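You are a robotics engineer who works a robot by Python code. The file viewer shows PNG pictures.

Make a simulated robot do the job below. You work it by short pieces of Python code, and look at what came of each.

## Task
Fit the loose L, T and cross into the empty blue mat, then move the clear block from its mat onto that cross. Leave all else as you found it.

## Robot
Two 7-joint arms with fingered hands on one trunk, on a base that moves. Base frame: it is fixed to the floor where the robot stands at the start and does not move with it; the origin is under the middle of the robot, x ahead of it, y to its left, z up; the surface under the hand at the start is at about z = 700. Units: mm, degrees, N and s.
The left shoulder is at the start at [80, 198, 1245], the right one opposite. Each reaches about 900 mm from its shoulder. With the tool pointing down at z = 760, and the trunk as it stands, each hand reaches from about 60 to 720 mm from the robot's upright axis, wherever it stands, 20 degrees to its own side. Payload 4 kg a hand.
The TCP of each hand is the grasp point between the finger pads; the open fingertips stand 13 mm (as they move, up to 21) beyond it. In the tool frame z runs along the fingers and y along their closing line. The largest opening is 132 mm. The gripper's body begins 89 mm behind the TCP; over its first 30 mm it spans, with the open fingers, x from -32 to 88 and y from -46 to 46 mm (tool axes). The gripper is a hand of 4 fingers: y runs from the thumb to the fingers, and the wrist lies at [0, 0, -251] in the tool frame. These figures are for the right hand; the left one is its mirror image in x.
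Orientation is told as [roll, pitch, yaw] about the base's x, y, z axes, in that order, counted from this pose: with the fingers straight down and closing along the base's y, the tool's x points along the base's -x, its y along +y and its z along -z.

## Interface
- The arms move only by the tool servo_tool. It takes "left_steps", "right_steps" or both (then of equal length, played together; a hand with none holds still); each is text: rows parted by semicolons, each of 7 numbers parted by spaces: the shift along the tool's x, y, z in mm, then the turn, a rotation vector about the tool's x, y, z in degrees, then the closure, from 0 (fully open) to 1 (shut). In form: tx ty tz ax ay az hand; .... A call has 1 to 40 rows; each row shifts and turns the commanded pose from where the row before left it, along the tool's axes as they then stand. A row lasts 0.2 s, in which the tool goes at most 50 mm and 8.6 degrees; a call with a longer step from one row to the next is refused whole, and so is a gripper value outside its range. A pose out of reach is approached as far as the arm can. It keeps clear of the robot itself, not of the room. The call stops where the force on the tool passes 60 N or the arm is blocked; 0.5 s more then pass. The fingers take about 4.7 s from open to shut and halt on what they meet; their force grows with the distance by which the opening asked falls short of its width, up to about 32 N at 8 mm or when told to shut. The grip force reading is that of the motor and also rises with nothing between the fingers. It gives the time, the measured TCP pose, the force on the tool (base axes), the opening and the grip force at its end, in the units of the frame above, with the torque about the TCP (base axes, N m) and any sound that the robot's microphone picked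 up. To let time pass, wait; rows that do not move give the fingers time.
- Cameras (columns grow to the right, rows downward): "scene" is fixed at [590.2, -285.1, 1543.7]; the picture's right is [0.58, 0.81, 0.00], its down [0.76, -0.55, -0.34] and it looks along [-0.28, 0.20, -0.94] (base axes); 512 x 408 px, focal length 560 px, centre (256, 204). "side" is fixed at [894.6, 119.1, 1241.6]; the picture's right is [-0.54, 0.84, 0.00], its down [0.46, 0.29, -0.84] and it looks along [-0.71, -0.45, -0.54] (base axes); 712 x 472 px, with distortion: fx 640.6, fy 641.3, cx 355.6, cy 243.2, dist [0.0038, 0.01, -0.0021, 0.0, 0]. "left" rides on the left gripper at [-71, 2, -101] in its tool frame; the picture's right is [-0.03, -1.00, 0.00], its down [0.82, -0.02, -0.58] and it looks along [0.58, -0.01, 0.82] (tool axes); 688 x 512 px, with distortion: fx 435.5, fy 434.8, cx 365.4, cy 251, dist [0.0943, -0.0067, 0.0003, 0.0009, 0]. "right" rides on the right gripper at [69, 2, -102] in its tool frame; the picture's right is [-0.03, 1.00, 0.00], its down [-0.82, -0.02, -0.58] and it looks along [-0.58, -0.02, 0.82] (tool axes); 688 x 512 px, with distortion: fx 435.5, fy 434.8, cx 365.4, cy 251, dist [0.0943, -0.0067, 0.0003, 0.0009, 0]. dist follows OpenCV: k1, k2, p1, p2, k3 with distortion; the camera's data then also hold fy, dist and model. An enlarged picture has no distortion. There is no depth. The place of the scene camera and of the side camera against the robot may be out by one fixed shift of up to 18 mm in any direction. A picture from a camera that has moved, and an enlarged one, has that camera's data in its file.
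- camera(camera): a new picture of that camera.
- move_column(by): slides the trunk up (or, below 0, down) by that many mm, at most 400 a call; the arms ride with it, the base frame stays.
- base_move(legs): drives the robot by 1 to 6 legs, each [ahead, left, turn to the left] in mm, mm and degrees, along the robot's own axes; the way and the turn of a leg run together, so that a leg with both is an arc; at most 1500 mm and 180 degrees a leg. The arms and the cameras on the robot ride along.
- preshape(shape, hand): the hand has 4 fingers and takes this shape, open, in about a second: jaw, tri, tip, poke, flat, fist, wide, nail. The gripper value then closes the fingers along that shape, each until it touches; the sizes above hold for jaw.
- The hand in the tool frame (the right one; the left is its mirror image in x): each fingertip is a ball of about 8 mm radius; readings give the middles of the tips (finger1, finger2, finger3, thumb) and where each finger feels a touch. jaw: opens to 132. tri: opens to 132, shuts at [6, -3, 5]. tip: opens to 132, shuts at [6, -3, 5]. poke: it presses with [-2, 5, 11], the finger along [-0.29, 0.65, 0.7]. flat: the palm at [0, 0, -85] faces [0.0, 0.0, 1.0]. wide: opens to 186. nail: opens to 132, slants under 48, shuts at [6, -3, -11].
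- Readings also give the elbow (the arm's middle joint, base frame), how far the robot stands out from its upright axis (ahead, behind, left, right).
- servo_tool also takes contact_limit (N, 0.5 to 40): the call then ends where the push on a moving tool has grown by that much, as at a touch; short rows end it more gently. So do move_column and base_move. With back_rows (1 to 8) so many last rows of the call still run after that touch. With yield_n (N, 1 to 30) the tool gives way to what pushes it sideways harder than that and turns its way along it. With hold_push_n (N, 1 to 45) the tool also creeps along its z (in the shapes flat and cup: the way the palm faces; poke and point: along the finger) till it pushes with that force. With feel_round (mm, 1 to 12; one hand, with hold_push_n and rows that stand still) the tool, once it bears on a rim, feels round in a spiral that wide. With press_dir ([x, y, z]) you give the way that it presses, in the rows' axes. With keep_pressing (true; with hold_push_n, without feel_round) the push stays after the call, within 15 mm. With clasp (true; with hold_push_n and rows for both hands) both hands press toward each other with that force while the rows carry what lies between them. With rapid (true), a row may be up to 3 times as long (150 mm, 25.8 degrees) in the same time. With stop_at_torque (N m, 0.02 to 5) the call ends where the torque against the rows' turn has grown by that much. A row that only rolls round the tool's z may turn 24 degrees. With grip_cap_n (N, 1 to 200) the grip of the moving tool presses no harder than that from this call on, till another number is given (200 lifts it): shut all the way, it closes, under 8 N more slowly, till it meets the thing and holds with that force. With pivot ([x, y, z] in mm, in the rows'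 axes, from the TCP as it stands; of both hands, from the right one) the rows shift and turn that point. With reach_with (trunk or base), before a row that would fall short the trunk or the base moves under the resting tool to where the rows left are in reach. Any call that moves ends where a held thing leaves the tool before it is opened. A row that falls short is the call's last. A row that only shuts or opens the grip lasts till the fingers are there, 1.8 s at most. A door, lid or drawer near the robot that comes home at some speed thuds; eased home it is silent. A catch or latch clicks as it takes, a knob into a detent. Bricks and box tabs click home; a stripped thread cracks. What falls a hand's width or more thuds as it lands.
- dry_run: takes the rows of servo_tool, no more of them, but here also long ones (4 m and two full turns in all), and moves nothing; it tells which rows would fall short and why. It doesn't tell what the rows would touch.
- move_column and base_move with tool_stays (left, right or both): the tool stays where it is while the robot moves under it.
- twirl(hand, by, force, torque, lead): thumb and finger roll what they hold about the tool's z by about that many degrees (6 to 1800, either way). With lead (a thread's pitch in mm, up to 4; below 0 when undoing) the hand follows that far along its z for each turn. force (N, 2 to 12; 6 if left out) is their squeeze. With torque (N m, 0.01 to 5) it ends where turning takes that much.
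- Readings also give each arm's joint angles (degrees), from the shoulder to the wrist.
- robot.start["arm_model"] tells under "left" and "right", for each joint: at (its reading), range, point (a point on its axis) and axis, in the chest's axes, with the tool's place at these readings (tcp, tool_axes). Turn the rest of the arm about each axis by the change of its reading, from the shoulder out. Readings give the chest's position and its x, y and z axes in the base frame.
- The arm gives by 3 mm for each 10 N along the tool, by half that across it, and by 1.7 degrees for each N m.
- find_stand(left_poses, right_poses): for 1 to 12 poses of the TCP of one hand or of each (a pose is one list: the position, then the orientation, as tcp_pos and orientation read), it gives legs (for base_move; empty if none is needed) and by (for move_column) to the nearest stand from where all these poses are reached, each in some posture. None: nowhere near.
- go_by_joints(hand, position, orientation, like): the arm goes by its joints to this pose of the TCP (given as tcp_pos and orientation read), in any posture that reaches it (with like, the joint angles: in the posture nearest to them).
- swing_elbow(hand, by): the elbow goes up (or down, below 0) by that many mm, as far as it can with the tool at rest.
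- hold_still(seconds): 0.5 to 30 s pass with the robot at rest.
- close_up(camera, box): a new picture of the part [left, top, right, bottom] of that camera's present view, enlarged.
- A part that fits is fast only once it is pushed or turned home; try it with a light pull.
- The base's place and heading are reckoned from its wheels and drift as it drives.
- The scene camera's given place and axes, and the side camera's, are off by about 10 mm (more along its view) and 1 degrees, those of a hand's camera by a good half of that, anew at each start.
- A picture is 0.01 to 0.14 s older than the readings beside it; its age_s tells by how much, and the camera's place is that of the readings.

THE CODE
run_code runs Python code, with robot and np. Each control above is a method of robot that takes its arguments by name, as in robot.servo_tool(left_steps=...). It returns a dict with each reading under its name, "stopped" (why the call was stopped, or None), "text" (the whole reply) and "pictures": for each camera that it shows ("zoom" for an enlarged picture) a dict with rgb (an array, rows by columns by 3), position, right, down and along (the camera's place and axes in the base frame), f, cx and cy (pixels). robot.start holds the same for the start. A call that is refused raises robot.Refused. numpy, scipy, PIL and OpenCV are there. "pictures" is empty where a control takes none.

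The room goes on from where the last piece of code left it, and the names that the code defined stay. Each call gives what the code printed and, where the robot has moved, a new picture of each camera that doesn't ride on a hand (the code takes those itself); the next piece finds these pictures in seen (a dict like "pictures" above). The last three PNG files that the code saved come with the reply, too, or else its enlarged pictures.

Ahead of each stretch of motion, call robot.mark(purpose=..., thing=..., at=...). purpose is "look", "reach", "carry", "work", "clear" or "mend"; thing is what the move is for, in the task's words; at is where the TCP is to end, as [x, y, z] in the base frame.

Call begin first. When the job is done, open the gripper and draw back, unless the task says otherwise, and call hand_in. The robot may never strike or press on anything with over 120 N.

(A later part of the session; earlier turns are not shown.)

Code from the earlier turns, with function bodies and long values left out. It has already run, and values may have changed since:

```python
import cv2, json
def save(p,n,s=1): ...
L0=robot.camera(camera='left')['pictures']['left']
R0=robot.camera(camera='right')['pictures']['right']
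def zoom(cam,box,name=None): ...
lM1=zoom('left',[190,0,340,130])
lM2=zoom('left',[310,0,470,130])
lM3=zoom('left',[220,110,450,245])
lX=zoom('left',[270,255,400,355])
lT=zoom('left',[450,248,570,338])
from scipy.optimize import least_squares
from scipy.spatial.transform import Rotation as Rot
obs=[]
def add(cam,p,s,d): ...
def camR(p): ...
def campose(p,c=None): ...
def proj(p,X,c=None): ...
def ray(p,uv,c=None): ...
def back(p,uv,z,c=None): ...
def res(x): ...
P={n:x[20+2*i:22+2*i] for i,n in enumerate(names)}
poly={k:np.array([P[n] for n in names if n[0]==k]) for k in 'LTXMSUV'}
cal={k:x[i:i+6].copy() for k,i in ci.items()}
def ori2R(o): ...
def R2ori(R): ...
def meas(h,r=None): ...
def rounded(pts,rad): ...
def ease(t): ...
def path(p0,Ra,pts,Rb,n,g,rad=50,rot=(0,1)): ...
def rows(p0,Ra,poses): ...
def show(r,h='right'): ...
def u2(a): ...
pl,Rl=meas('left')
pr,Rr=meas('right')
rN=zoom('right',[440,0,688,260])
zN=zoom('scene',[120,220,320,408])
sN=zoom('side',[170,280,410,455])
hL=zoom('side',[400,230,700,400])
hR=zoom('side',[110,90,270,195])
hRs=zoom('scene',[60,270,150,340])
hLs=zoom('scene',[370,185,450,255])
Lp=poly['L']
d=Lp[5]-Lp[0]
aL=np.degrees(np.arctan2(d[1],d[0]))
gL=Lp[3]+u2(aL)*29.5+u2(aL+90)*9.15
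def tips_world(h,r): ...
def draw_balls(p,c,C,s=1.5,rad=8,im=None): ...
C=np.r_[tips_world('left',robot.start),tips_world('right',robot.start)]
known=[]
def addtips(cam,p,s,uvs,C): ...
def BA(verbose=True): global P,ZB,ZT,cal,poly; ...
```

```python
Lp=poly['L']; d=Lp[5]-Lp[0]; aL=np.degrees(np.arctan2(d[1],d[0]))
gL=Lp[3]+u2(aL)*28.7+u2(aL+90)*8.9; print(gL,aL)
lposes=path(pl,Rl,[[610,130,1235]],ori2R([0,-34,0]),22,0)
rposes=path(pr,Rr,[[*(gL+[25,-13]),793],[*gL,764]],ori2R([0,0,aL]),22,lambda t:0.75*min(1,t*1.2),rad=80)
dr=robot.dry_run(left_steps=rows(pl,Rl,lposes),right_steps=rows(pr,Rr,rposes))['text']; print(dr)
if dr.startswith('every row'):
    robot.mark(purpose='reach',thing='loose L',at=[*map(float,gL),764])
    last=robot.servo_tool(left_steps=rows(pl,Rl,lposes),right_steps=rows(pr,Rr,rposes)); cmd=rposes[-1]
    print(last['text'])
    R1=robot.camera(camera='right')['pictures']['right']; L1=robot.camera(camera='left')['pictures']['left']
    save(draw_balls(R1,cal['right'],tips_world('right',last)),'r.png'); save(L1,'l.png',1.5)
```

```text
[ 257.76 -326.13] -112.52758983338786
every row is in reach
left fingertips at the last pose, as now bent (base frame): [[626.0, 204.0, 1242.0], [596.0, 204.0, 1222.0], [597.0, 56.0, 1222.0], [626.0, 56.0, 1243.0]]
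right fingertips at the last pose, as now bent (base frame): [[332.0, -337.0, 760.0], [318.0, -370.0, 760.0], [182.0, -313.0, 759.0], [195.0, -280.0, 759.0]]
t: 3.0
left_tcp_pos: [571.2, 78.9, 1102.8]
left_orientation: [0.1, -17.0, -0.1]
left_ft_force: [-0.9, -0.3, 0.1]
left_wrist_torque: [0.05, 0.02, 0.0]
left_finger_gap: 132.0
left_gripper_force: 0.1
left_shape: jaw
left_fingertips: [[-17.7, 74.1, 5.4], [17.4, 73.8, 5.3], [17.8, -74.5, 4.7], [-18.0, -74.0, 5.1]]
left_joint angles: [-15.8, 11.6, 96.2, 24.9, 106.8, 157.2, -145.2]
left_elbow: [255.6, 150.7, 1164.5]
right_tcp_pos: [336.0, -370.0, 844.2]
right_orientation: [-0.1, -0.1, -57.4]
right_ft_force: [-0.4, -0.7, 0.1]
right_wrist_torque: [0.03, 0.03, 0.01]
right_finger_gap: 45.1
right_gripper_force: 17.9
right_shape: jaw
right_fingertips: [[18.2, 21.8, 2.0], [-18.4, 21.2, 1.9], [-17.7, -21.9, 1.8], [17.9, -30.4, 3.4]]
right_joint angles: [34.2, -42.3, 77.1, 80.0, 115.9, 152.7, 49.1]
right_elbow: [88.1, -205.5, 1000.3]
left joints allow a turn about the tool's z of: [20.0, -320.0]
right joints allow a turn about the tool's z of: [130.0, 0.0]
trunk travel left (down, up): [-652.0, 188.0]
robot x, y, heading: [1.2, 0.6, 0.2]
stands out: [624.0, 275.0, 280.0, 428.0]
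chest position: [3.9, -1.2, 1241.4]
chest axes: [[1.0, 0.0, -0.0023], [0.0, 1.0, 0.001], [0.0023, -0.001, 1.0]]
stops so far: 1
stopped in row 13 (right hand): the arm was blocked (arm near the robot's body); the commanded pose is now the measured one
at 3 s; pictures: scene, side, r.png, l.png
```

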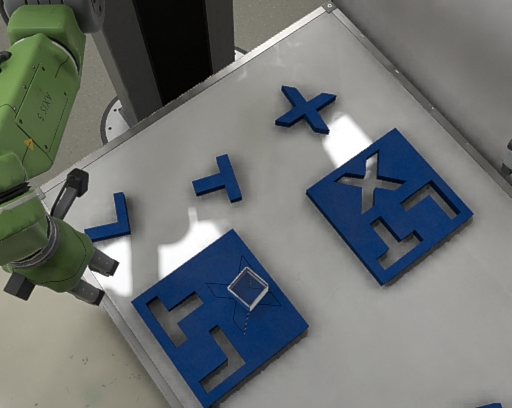

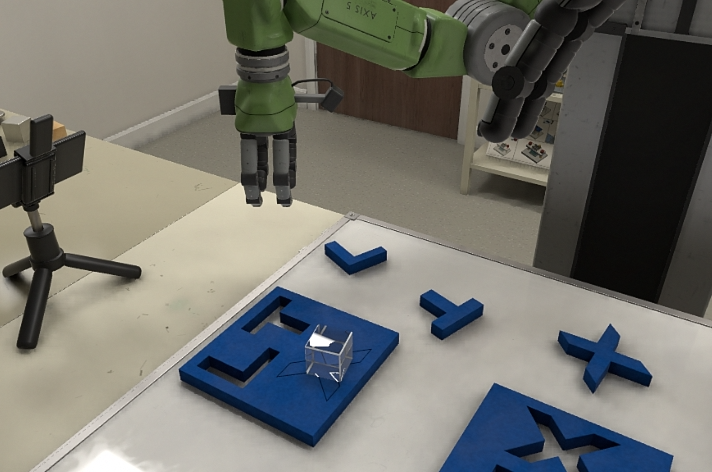

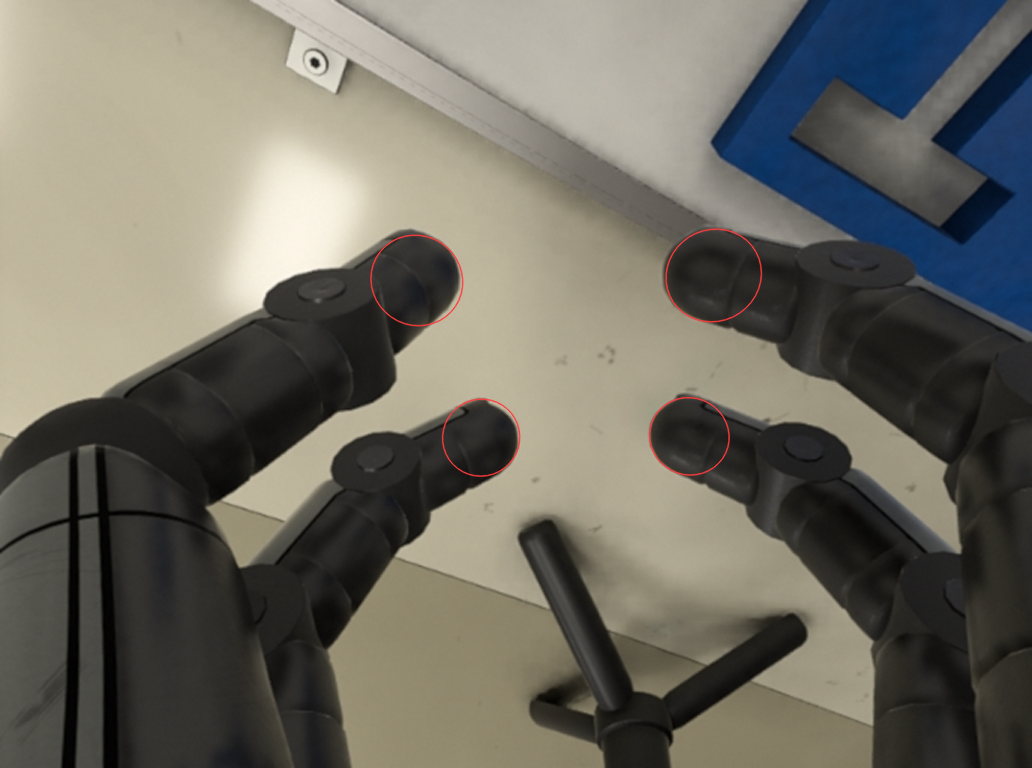

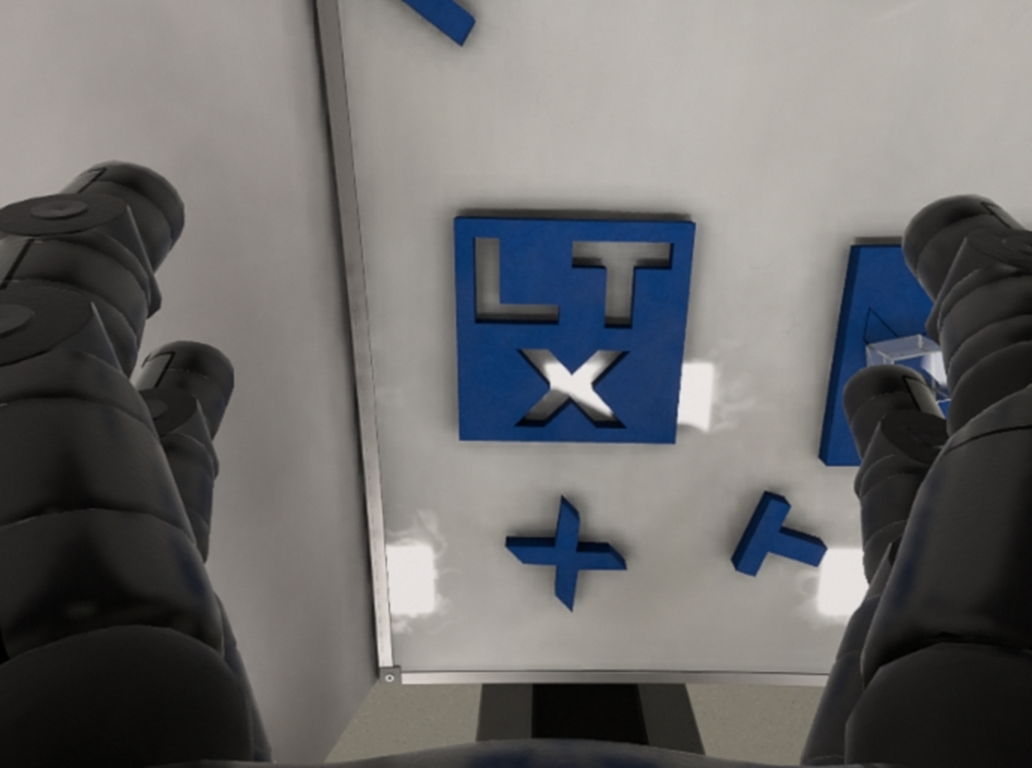

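```python
r=robot.camera(camera='right'); print(r['text'], list(r.keys()))
AM=robot.start['arm_model']
def fk(h,q,chest=None):
    m=AM[h]; R=np.eye(3); t=np.zeros(3); pts=[]
    for i in range(7):
        p=R@np.array(m['point'][i])+t; a=R@np.array(m['axis'][i]); pts.append(p)
        Q=Rot.from_rotvec(a/np.linalg.norm(a)*np.radians(q[i]-m['at'][i])).as_matrix()
        R=Q@R; t=Q@(t-p)+p
    A=np.array(last['chest axes']).T; c=np.array(last['chest position'] if chest is None else chest)
    return c+A@(R@np.array(m['tcp'])+t), A@R@np.array(m['tool_axes']).T, c+np.array(pts)@A.T
print(fk('right',last['right_joint angles']))
def ik(h,p,R,q3,q0,chest=None):
    def f(q):
        a,b,_=fk(h,q,chest); return np.r_[a-p,200*Rot.from_matrix(b@R.T).as_rotvec(),q[2]-q3]
    rg=np.array(AM[h]['range']); s=least_squares(f,np.clip(q0,rg[:,0]+.1,rg[:,1]-.1),bounds=(rg[:,0],rg[:,1])); return s.x,s.cost
for dz in (0,100,180):
  for q3 in (-20,0,20,40,60):
    ch=np.array(last['chest position'])+[0,0,dz]
    q,c=ik('right',np.array([*gL,745]),ori2R([0,0,aL]),q3,last['right_joint angles'],ch)
    pts=fk('right',q,ch)[2]; print(dz,q,round(c,1),pts[2],pts[3])
a=zoom('side',[330,0,712,300]);b=zoom('scene',[0,0,260,200]);save(a,'a.png',1.4);save(b,'b.png',2)
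```

```text
taken ['stopped', 'text', 'taken', 'pictures']
(array([ 333.81, -369.1 ,  843.86]), array([[-0.54,  0.84,  0.  ],
       [ 0.84,  0.54, -0.  ],
       [-0.  ,  0.  , -1.  ]]), array([[  81.23, -197.5 , 1341.63],
       [  81.2 , -197.5 , 1241.53],
       [ -12.32, -133.96, 1117.35],
       [  91.46, -204.42,  999.92],
       [ 177.24, -262.79, 1008.14],
       [ 333.02, -368.62, 1095.17],
       [ 333.24, -368.79, 1025.16]]))
0 [ 36.08  -9.11 -20.   141.89 119.67 148.2  106.11] 0.0 [  59.67 -181.83 1075.72] [  19.06 -152.18  911.41]
0 [ 36.08 -19.32   0.   131.87 120.11 147.66 106.55] 0.0 [  36.24 -164.75 1083.07] [  18.78 -151.98  912.61]
0 [ 36.08 -30.5   20.   120.64 124.22 142.44 110.66] 0.0 [  12.27 -147.29 1096.85] [  16.15 -150.06  925.09]
0 [ 36.09 -42.55  40.   108.26 130.33 134.   116.77] 0.0 [ -10.62 -130.6  1117.84] [  12.43 -147.34  948.39]
0 [ 36.09 -55.31  60.    94.82 136.99 123.62 123.42] 0.0 [ -30.43 -116.16 1146.  ] [   9.68 -145.34  981.48]
100 [ 36.08 -11.1  -20.   124.48 142.22 114.34 128.66] 0.0 [  55.02 -178.44 1176.74] [   9.81 -145.45 1014.28]
100 [ 36.08 -21.25   0.   114.43 142.38 114.04 128.82] 0.0 [  31.95 -161.64 1185.03] [   9.87 -145.49 1015.39]
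100 [ 36.08 -31.74  20.   102.76 144.   110.93 130.44] 0.0 [   9.75 -145.46 1198.74] [  10.62 -146.04 1026.91]
100 [ 36.08 -42.42  40.    89.43 146.77 105.31 133.2 ] 0.0 [ -10.4  -130.77 1217.59] [  12.96 -147.73 1048.2 ]
100 [ 36.08 -52.96  60.    74.27 150.28  97.58 136.71] 0.0 [ -27.18 -118.54 1240.42] [  18.35 -151.66 1078.08]
180 [ 36.08  -8.6  -20.   107.44 151.67  94.32 138.11] 0.0 [  60.85 -182.69 1255.49] [  21.41 -153.9  1090.74]
180 [ 36.08 -18.7    0.    97.33 151.78  94.05 138.22] 0.0 [  37.64 -165.78 1262.47] [  21.68 -154.1  1091.78]
180 [ 36.08 -28.59  20.    85.09 152.92  91.27 139.36] 0.0 [  16.21 -150.16 1274.09] [  24.72 -156.31 1102.58]
180 [ 36.08 -38.02  40.    70.49 154.97  86.09 141.41] 0.0 [  -2.45 -136.57 1289.26] [  31.34 -161.13 1122.59]
180 [ 36.08 -46.39  60.    52.92 157.75  78.6  144.18] 0.0 [ -17.12 -125.88 1305.74] [  43.12 -169.71 1150.91]
at 3 s; pictures: a.png, b.png
```

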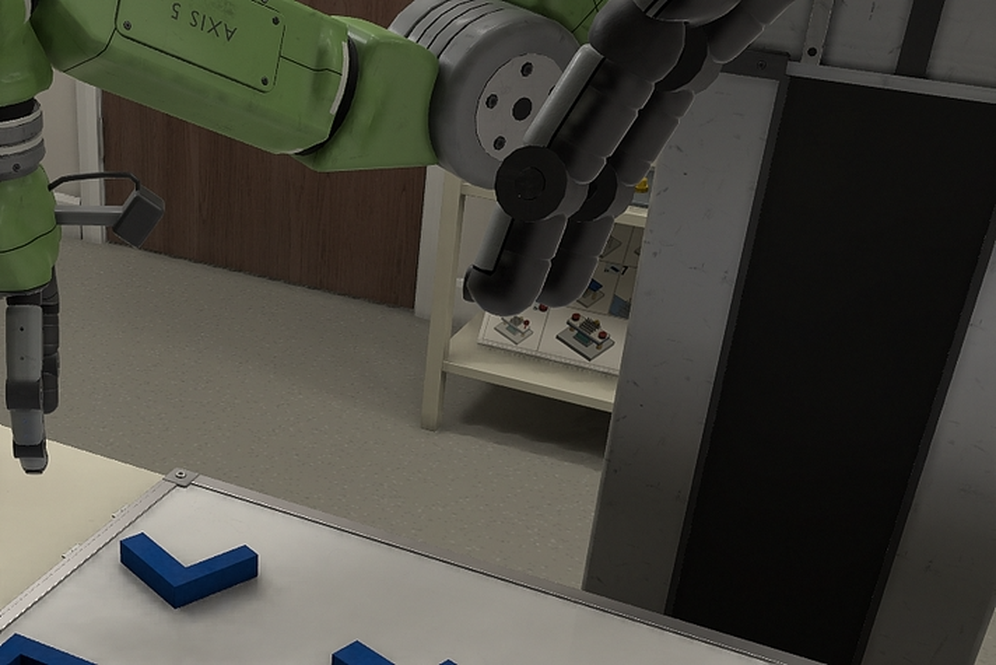

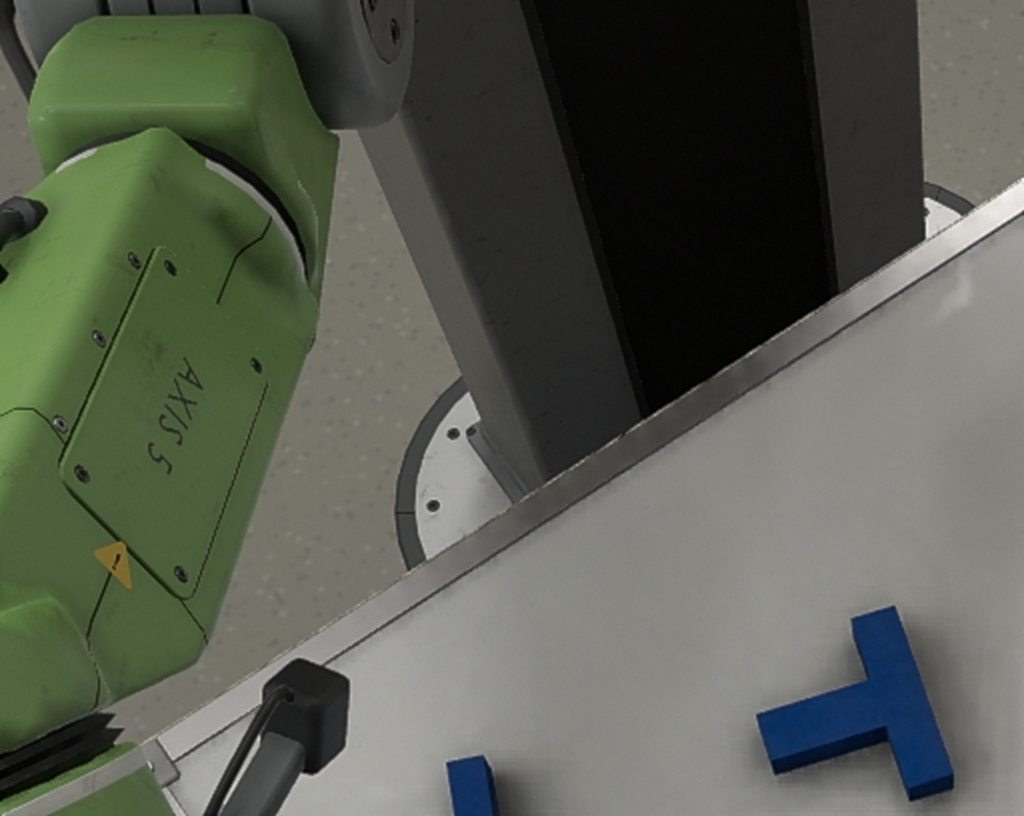

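```python
def vline(pairs):
    A=[];B=[]
    for p,c,uv in pairs:
        t,d=ray(p,uv,c); n=np.array([-d[1],d[0]]);n/=np.linalg.norm(n);A.append(n);B.append(n@t[:2])
    return np.linalg.lstsq(np.array(A),np.array(B),rcond=None)[0]
print('col right edge',vline([(a,cal['side'],np.array([583,588])/1.4),(b,cal['scene'],np.array([545,480])/2),(L0,cal['left'],np.array([665,587])/1.5)]))
print('col left edge',vline([(b,cal['scene'],np.array([925,235])/2),(L0,cal['left'],np.array([436,585])/1.5)]))
q0=np.array(last['right_joint angles'])
qT,c=ik('right',np.array([*gL,764]),ori2R([0,0,aL]),15,q0); print(qT,c)
for t in np.linspace(0,1,7):
    p,R,pts=fk('right',q0+(qT-q0)*t); print(p,R2ori(R),pts[2],pts[3])
for nm,p,y in [('T',[285,-156,745],72),('X',[270,49,745],-47),('Lslot',[525,121,735],0)]:
    for q3 in (15,45):
        q,c=ik('right',np.array(p,float),ori2R([0,0,y]),q3,q0); pts=fk('right',q)[2]; print(nm,q,round(c,1),pts[2],pts[3])
```

```text
col right edge [ -72.58 -137.03]
col left edge [-74.59 139.21]
[ 36.09 -26.56  15.   126.47 115.2  153.52 101.64] 1.5233056479100572e-25
[ 333.81 -369.1   843.86] [  0.07  -0.19 -57.4 ] [ -12.32 -133.96 1117.35] [  91.46 -204.42  999.92]
[ 323.56 -364.09  823.11] [  0.08  -0.14 -66.59] [  -7.19 -136.74 1112.31] [  82.25 -198.18  979.08]
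[ 311.94 -357.97  805.05] [  0.08  -0.1  -75.78] [  -1.91 -139.7  1107.54] [  71.68 -190.83  960.93]
[ 299.23 -350.92  789.93] [  0.07  -0.07 -84.96] [   3.51 -142.83 1103.04] [  60.03 -182.56  945.72]
[ 285.75 -343.12  777.95] [  0.05  -0.04 -94.15] [   9.05 -146.14 1098.84] [  47.61 -173.55  933.65]
[ 271.82 -334.78  769.28] [   0.03   -0.01 -103.34] [  14.71 -149.62 1094.94] [  34.75 -164.    924.89]
[ 257.76 -326.13  764.  ] [  -0.      0.   -112.53] [  20.46 -153.25 1091.34] [  21.77 -154.15  919.52]
T [-11.51 -29.6   15.   124.98 123.84 142.92 -26.65] 0.0 [  -0.12 -214.08 1095.53] [  -7.51 -215.52  923.87]
T [-11.51 -47.85  45.   106.51 132.72 130.43 -17.78] 0.0 [ -40.83 -222.37 1128.87] [ -13.8  -216.8   959.27]
X [-52.55 -11.08  15.   108.83 119.72 148.13 129.27] 0.0 [  61.56 -223.17 1076.73] [  90.33 -185.5   911.57]
X [-52.55 -27.4   45.    89.09 129.09 135.78 138.64] 0.0 [  34.2  -258.9  1092.45] [  85.9  -191.29  943.18]
Lslot [-35.66  32.99  15.    43.4  143.72 111.46  89.37] 0.0 [ 155.47 -144.24 1100.64] [ 276.44  -57.37 1014.93]
Lslot [-35.66  30.35  44.93   2.   152.51  92.26  98.17] 0.0 [ 150.11 -148.09 1096.57] [ 289.54  -47.97 1088.68]
at 3 s; pictures: none, as the robot has not moved
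```

```python
zM2=zoom('scene',[360,170,480,290]);lM4=zoom('left',[285,135,480,305]);rN2=zoom('right',[450,0,688,180])
save(zM2,'a.png',2);save(lM4,'b.png',1.5);save(rN2,'c.png',1.5)
r1=last
rF=zoom('right',[220,120,540,350])
```

```text
at 3 s; pictures: a.png, b.png, c.png
```

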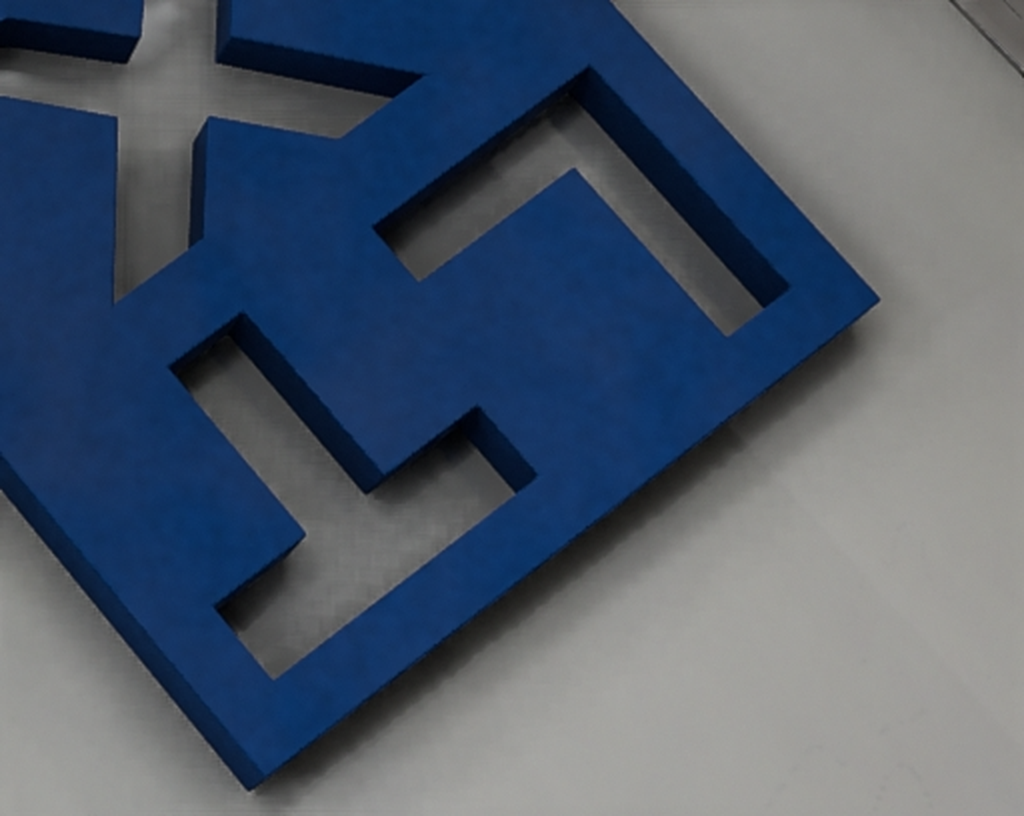

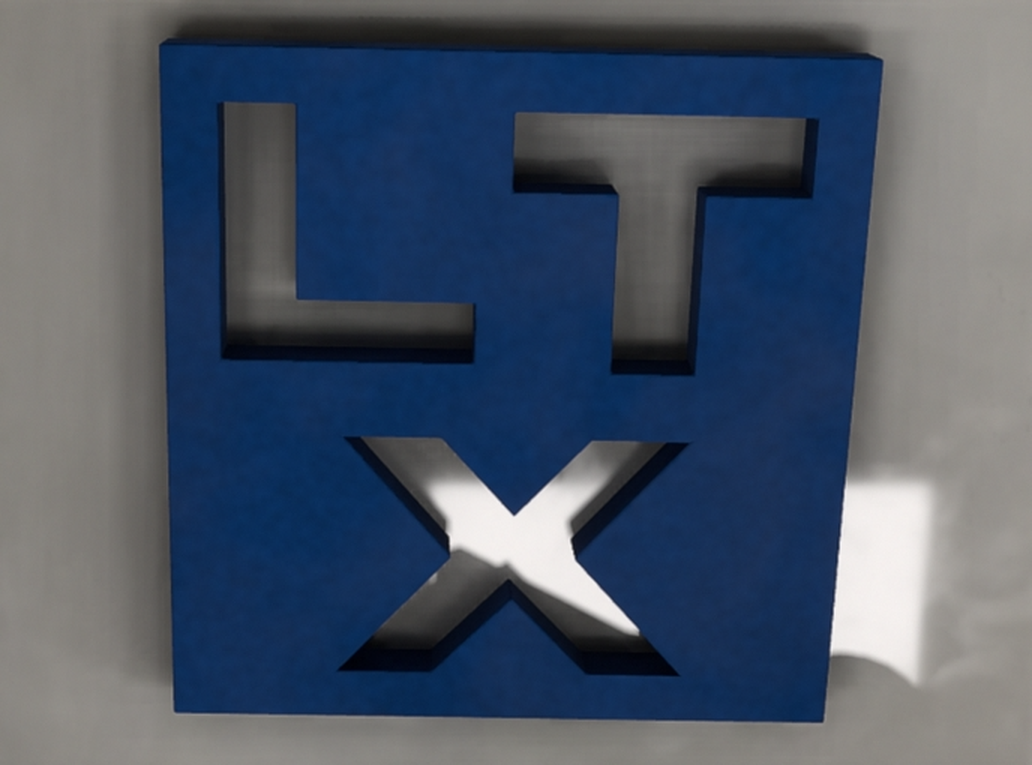

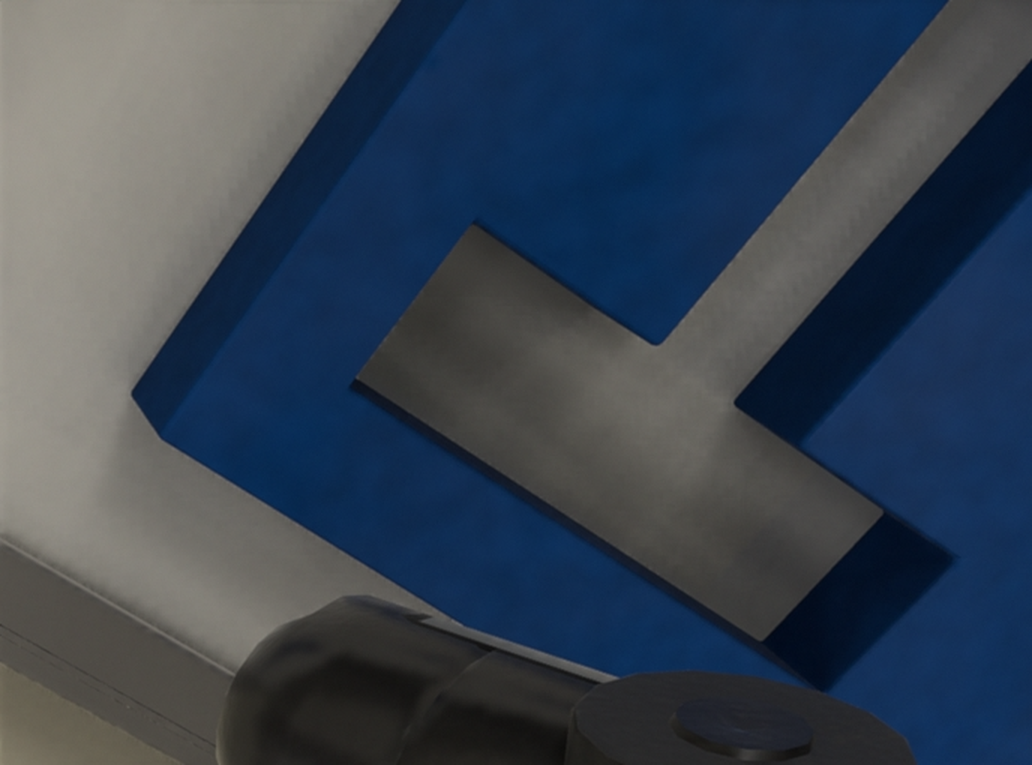

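```python
add('scene',zM2,2,dict(V0=(589,65),V1=(372,226),V2=(419,281),V3=(575,167),V4=(728,337),V5=(792,287),U0=(540,475),U1=(477,405),U2=(385,475),U3=(243,311),U4=(167,367),U5=(305,534),U6=(213,607),U7=(274,679),S10=(113,305),S9=(205,237),S8=(210,116),S7=(341,139),S6=(431,73),S11=(117,117),M2=(880,298),M3=(259,779)))
add('left',lM4,1.5,dict(M2=(160,44),M3=(883,59),M0=(823,722),M1=(174,712),V5=(218,101),V4=(296,103),V3=(297,299),V2=(476,304),V1=(474,363),V0=(220,358),U0=(514,112),U1=(513,192),U2=(616,194),U3=(611,373),U4=(695,376),U5=(707,196),U6=(813,198),U7=(820,119),S6=(343,436),S7=(441,438),S8=(514,516),S9=(593,441),S10=(693,443),S0=(681,676),S1=(586,675),S3=(432,671),S4=(337,670)))
add('right',rN2,1.5,dict(N0=(162,438),N0b=(131,394),W0=(348,387),W1=(477,218),W5=(802,446),W6=(959,557),W5b=(734,403),W6b=(884,514),W7b=(763,642)))
BA()
Lp=poly['L']; d=Lp[5]-Lp[0]; aL=np.degrees(np.arctan2(d[1],d[0]))
gL=Lp[3]+u2(aL)*28.7+u2(aL+90)*8.9; print(gL,aL)
assert np.linalg.norm(gL-[257.8,-326.1])<5
qT,c=ik('right',np.array([*gL,760]),ori2R([0,0,aL]),8,q0)
robot.mark(purpose='reach',thing='loose L',at=[*map(float,gL),760])
last=robot.go_by_joints(hand='right',position=[*map(float,gL),760],orientation=[0,0,float(aL)],like=[float(v) for v in qT])
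print(last['text']); r2=last
R2=robot.camera(camera='right')['pictures']['right']
def draw_poly(im,p,c,Q,s=1.5,col=(0,255,0)):
    Q=np.vstack([np.linspace(Q[i],Q[(i+1)%len(Q)],6) for i in range(len(Q))])
    q=proj(p,Q,c)*s-0.5; cv2.polylines(im,[np.round(q*16).astype(np.int32)],True,col,1,cv2.LINE_AA,4); return im
def z3(Q,z): return np.c_[Q,np.full(len(Q),z)]
rL=zoom('right',[170,0,570,330])
save(draw_poly(draw_balls(rL,cal['right'],tips_world('right',last)),rL,cal['right'],z3(poly['L'],ZT)),'a.png')
sL2=zoom('side',[280,190,430,290])
save(draw_poly(draw_balls(sL2,cal['side'],tips_world('right',last)),sL2,cal['side'],z3(poly['L'],ZT)),'b.png')
```

```text
[[-7.22 -3.46 22.5  -0.83  0.79 -0.25]
 [-0.01  1.91 21.82 -0.06 -0.45 -0.04]
 [ 0.62 10.59 -7.22  0.46  0.36 -0.63]
 [-8.24 -1.39 -0.54  0.16  0.09  0.4 ]] [713.64 730.21] 0.7443047808194173 sd [1.06 0.97 0.68 0.17 0.16 0.15 0.54 0.51 0.47 0.36]
known res [ 4.21 -1.12 -0.29  1.23  0.6  -2.87 -0.79 -1.82 -2.47 -0.    0.75 -2.36 -0.76 -2.87 -1.71  4.25 -5.35  1.5   9.08 -4.69  8.3  -9.74]
[ 259.17 -325.4 ] -112.55906357218927
t: 6.4
left_tcp_pos: [570.5, 80.7, 1102.7]
left_orientation: [0.1, -17.0, -0.1]
left_ft_force: [0.4, -0.6, 0.2]
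left_wrist_torque: [0.03, 0.0, -0.01]
left_finger_gap: 132.0
left_gripper_force: 0.0
left_shape: jaw
left_fingertips: [[-17.7, 74.1, 5.4], [17.4, 73.8, 5.3], [17.8, -74.5, 4.7], [-18.0, -74.0, 5.1]]
left_joint angles: [-15.8, 11.6, 96.5, 24.6, 107.0, 157.0, -145.1]
left_elbow: [253.9, 146.9, 1164.2]
right_tcp_pos: [258.2, -325.7, 759.9]
right_orientation: [0.0, -0.1, -112.4]
right_ft_force: [1.1, 0.1, -0.1]
right_wrist_torque: [0.01, 0.02, 0.0]
right_finger_gap: 60.7
right_gripper_force: 0.0
right_shape: jaw
right_fingertips: [[17.8, 37.8, 5.2], [-18.2, 38.2, 5.5], [-18.3, -37.5, 4.8], [17.4, -38.1, 4.8]]
right_joint angles: [35.5, -24.6, 11.1, 128.2, 115.8, 152.6, 102.8]
right_elbow: [21.9, -154.5, 915.1]
trunk travel left (down, up): [-652.0, 188.0]
robot x, y, heading: [1.2, 0.6, 0.2]
stands out: [623.0, 275.0, 281.0, 378.0]
chest position: [2.2, -1.2, 1240.4]
chest axes: [[1.0, 0.0, -0.0016], [0.0, 1.0, 0.0005], [0.0016, -0.0005, 1.0]]
stops so far: 1
at 6 s; pictures: scene, side, a.png, b.png
```

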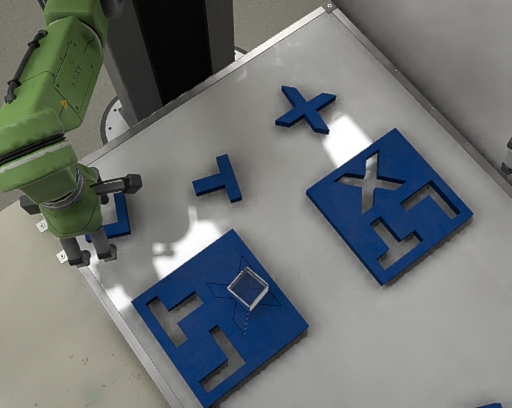

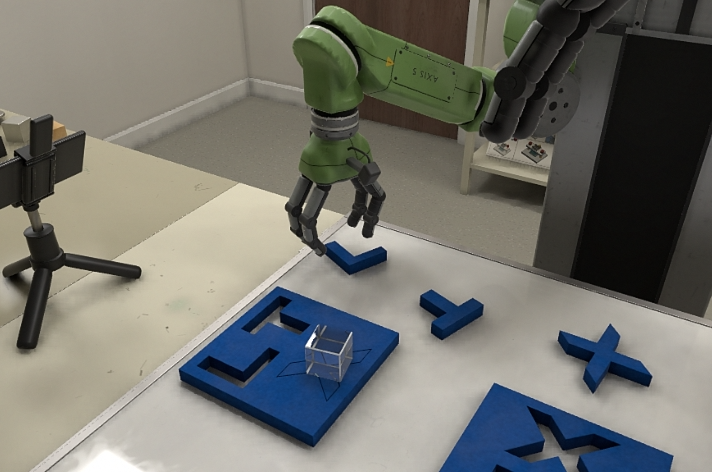

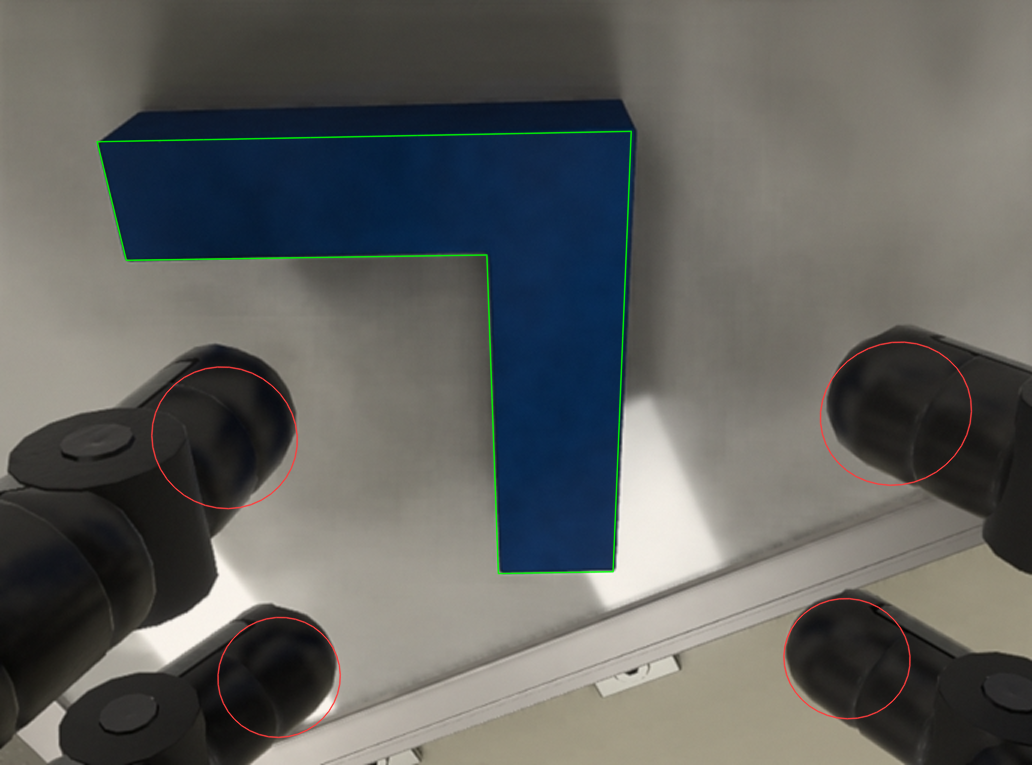

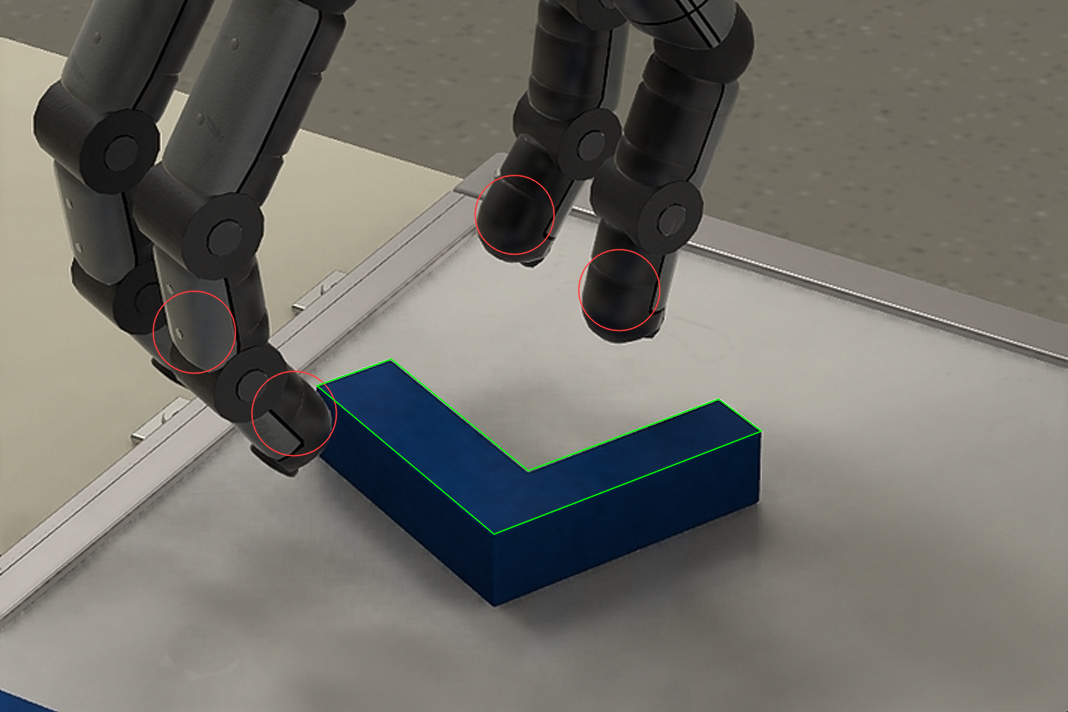

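```python
for pic,rr in ((R0,robot.start),(R1,r1),(rN2,r1),(R2,r2)):
    p,R=meas('right',rr); print(R.T@(pic['position']-p), np.degrees(Rot.from_matrix(R.T@camR(pic)).as_rotvec()))
stops={'r0':('right',robot.start),'r1':('right',r1),'r2':('right',r2),'l0':('left',robot.start),'l1':('left',r1)}
picstop={id(rN):'r0',id(rN2):'r1',id(rL):'r2',id(lM4):'l1',id(R0):'r0',id(L0):'l0',id(R1):'r1'}
for p in (lM1,lM2,lM3,lX,lT): picstop[id(p)]='l0'
add('right',rL,1.5,dict(L0=(635,131),L1=(99,143),L2=(127,261),L3=(487,255),L4=(500,573),L5=(616,571),L0b=(622,99),L1b=(140,112)))
tipobs=[]
def nomt(y): return np.array([[18,y,5],[-18,y,5],[-18,-y,5],[18,-y,5.]])
def addt(cam,p,s,uvs,st,T,sig=2.):
    h,rr=stops[st]; pp,R=meas(h,rr); q=proj(p,pp+T@R.T,cal[cam])*s
    for uv in uvs:
        i=np.argmin(np.linalg.norm(q-uv,axis=1)); tipobs.append((cam,p,st,T[i],np.array(uv)/s,sig))
addt('side',hL,1.5,[(98,254),(182,162),(888,541)],'l0',nomt(74))
addt('side',hR,1.5,[(156,358),(314,289),(779,562),(930,477)],'r0',nomt(74))
addt('scene',hRs,1.5,[(388,200),(542,441)],'r0',nomt(74),3)
addt('scene',hLs,1.5,[(222,220),(418,455)],'l0',nomt(74),3)
addt('side',sL2,1.5,[(513,224),(621,302),(292,427)],'r2',nomt(38),1.5)
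addt('right',rL,1.5,[(225,417),(900,399),(278,664),(849,650)],'r2',nomt(38),1.5)
addt('right',R0,1.5,[(162,277),(229,436),(947,421),(1017,255)],'r0',nomt(74),1.5)
addt('left',L0,1.5,[(131,209),(191,378),(886,402),(955,243)],'l0',nomt(74),1.5)
HE={}
for h,pic in (('right',R0),('left',L0)):
    p,R=meas(h,robot.start); HE[h]=(R.T@camR(pic),R.T@(pic['position']-p))
def withpose(p,R,t):
    q={k:v for k,v in p.items()}; q.update(position=t,right=R[:,0],down=R[:,1],along=R[:,2]); return q
def handpic(p,h,pos,R): return withpose(p,R@HE[h][0],pos+R@HE[h][1])
def BA():
    global P,poly,cal,ZB,ZT,stopcor
    names=sorted({o[2].rstrip('b') for o in obs},key=lambda s:(s[0],int(s[1:])))
    ci={'scene':0,'side':6,'left':12,'right':18}; sn=list(stops); o0=26+6*len(sn)
    x0=list(np.concatenate([cal[k] for k in ci]))+[ZB,ZT]+[0]*6*len(sn)
    for n in names:
        o=[o for o in obs if o[2]==n][0]; x0+=list(back(o[1],o[3],ZT,cal[o[0]])[:2])
    groups={}
    for cam,p,k,uv in obs: groups.setdefault(id(p),(cam,p,[]))[2].append((names.index(k.rstrip('b')),k[-1]=='b',*uv))
    groups=[(c,p,np.array(l,float)) for c,p,l in groups.values()]
    ms={k:meas(*v) for k,v in stops.items()}
    def res(x):
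        r=[];Q=x[o0:].reshape(-1,2); D=x[26:o0].reshape(-1,6)
        sp={k:(ms[k][0]+D[i,:3],Rot.from_rotvec(np.radians(D[i,3:])).as_matrix()@ms[k][1]) for i,k in enumerate(sn)}
        def pp(cam,p): return handpic(p,cam,*sp[picstop[id(p)]]) if cam in HE else p
        for cam,p,l in groups:
            X=np.c_[Q[l[:,0].astype(int)],np.where(l[:,1]>0,x[24],x[25])]
            r.append((proj(pp(cam,p),X,x[ci[cam]:ci[cam]+6])-l[:,2:]).ravel()/0.8)
        for cam,p,st,T,uv,sg in tipobs: r.append((proj(pp(cam,p),sp[st][0]+sp[st][1]@T,x[ci[cam]:ci[cam]+6])[0]-uv)/sg)
        r.append(x[:24]/np.array([10,10,15,.7,.7,.7]*2+[5,5,6,.5,.5,.5]*2)); r.append((D/[.8,.8,.8,.12,.12,.12]).ravel())
        return np.concatenate(r)
    s=least_squares(res,np.array(x0,float),max_nfev=6);x=s.x
    P={n:x[o0+2*i:o0+2+2*i] for i,n in enumerate(names)}
    poly={k:np.array([P[n] for n in names if n[0]==k]) for k in {n[0] for n in names}}
    cal={k:x[i:i+6].copy() for k,i in ci.items()}; ZB,ZT=x[24:26]
    stopcor={k:x[26+6*i:32+6*i] for i,k in enumerate(sn)}
    sd=np.sqrt(np.diag(np.linalg.inv(s.jac.T@s.jac)))
    print(x[:24].reshape(4,6),x[24:26],np.sqrt(np.mean(s.fun**2)),'sd',sd[18:26]); print(stopcor)
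    n=24+6*len(sn); print('tip res',s.fun[-n-2*len(tipobs):-n])
BA()
pr,Rr=meas('right'); ptrue=pr+stopcor['r2'][:3]; Rtrue=Rot.from_rotvec(np.radians(stopcor['r2'][3:])).as_matrix()@Rr
print('L in tool frame\n',(z3(poly['L'],ZT)-ptrue)@Rtrue)
```

```text
[  68.2     2.58 -101.9 ] [-27.28 -28.14  88.31]
[  68.25    0.85 -100.42] [-27.42 -27.96  88.22]
[  68.86    0.65 -100.82] [-27.47 -27.97  88.21]
[  69.33    3.04 -100.92] [-27.42 -28.03  88.22]
[[-1.84 -2.73 24.52 -0.75  0.37 -0.35]
 [ 0.7   3.   25.54  0.12 -0.53 -0.2 ]
 [-0.86  7.72 -4.35 -0.08  0.59 -0.77]
 [-7.8  -1.56 -0.96  0.06  0.15  0.17]] [716.01 732.4 ] 0.7382458084604535 sd [0.33 0.31 0.22 0.12 0.12 0.08 0.55 0.53]
{'r0': array([ 0.6 ,  1.2 ,  0.39, -0.03, -0.02, -0.03]), 'r1': array([-0.83,  0.03,  0.14,  0.08, -0.03,  0.05]), 'r2': array([ 0.75,  0.13, -0.07, -0.03,  0.12,  0.01]), 'l0': array([ 0.18, -1.46,  0.74, -0.02,  0.05, -0.01]), 'l1': array([-0.61,  0.12, -1.08,  0.02, -0.02, -0.06])}
tip res [ 0.27 -1.15 -0.72  0.62  0.34 -0.83  0.22 -0.31 -0.35  0.17  0.98 -0.5   0.32  0.73 -0.13  1.55 -1.55  0.19  1.48 -0.1   1.08 -0.74  2.46  0.42  0.37  0.21
  0.39 -1.52  2.05  1.03 -1.25  1.37  0.14 -1.07 -1.54 -0.53  0.65  0.61 -0.18 -0.62  0.93 -0.87  1.83 -0.2   0.69  0.97  0.18 -0.62 -0.39 -1.44 -0.01 -0.19]
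L in tool frame
 [[ 43.16   9.48  27.29]
 [ 43.49 -53.74  27.4 ]
 [ 29.37 -53.78  27.44]
 [ 28.87  -8.31  27.36]
 [-20.13  -8.27  27.51]
 [-20.27   9.39  27.48]]
at 6 s; pictures: none, as the robot has not moved
```

```python
def go(poses,left=None,**kw):
    global last,cmd
    args=dict(right_steps=rows(cmd[0],cmd[1],poses))
    if left is not None: args['left_steps']=left
    last=robot.servo_tool(**args,**kw)
    if last['stopped']: cmd=(*meas('right'),poses[-1][2])
    else: cmd=poses[-1]
    print('\n'.join(l for l in last['text'].split('\n') if not l.startswith(('left','trunk','robot x','stands','chest axes','right joints allow')) ))
    print('cmd',cmd[0],R2ori(cmd[1]),cmd[2])
    return last
cmd=(ptrue,ori2R([0,0,aL]),0.54)
tg=ptrue+Rtrue@[0.4,0.55,26.4]
robot.mark(purpose='reach',thing='loose L',at=[float(v) for v in tg])
go(path(cmd[0],cmd[1],[tg],cmd[1],7,lambda t:0.54+0.2*t),grip_cap_n=8,contact_limit=8)
r3=last
rL3=zoom('right',[150,0,600,335]); sL3=zoom('side',[290,205,420,291])
save(draw_poly(draw_balls(rL3,cal['right'],tips_world('right',last)),rL3,cal['right'],z3(poly['L'],ZT)),'a.png')
save(draw_poly(draw_balls(sL3,cal['side'],tips_world('right',last)),sL3,cal['side'],z3(poly['L'],ZT)),'b.png')
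```

```text
t: 8.3
right_tcp_pos: [260.7, -325.6, 734.4]
right_orientation: [0.0, -0.1, -112.4]
right_ft_force: [-0.2, 0.3, 0.2]
right_wrist_torque: [-0.03, -0.01, 0.04]
right_finger_gap: 34.6
right_gripper_force: 0.1
right_shape: jaw
right_fingertips: [[18.1, 23.7, 5.3], [-17.9, 24.6, 4.6], [-17.8, -24.2, 4.3], [18.2, -26.4, 4.9]]
right_joint angles: [35.5, -22.5, 5.3, 127.2, 124.5, 141.9, 111.5]
right_elbow: [12.3, -150.0, 913.3]
chest position: [2.3, -1.2, 1240.3]
stops so far: 1
cmd [ 259.54 -325.47  733.43] [   0.      0.   -112.56] 0.74
at 8 s; pictures: scene, side, a.png, b.png
```

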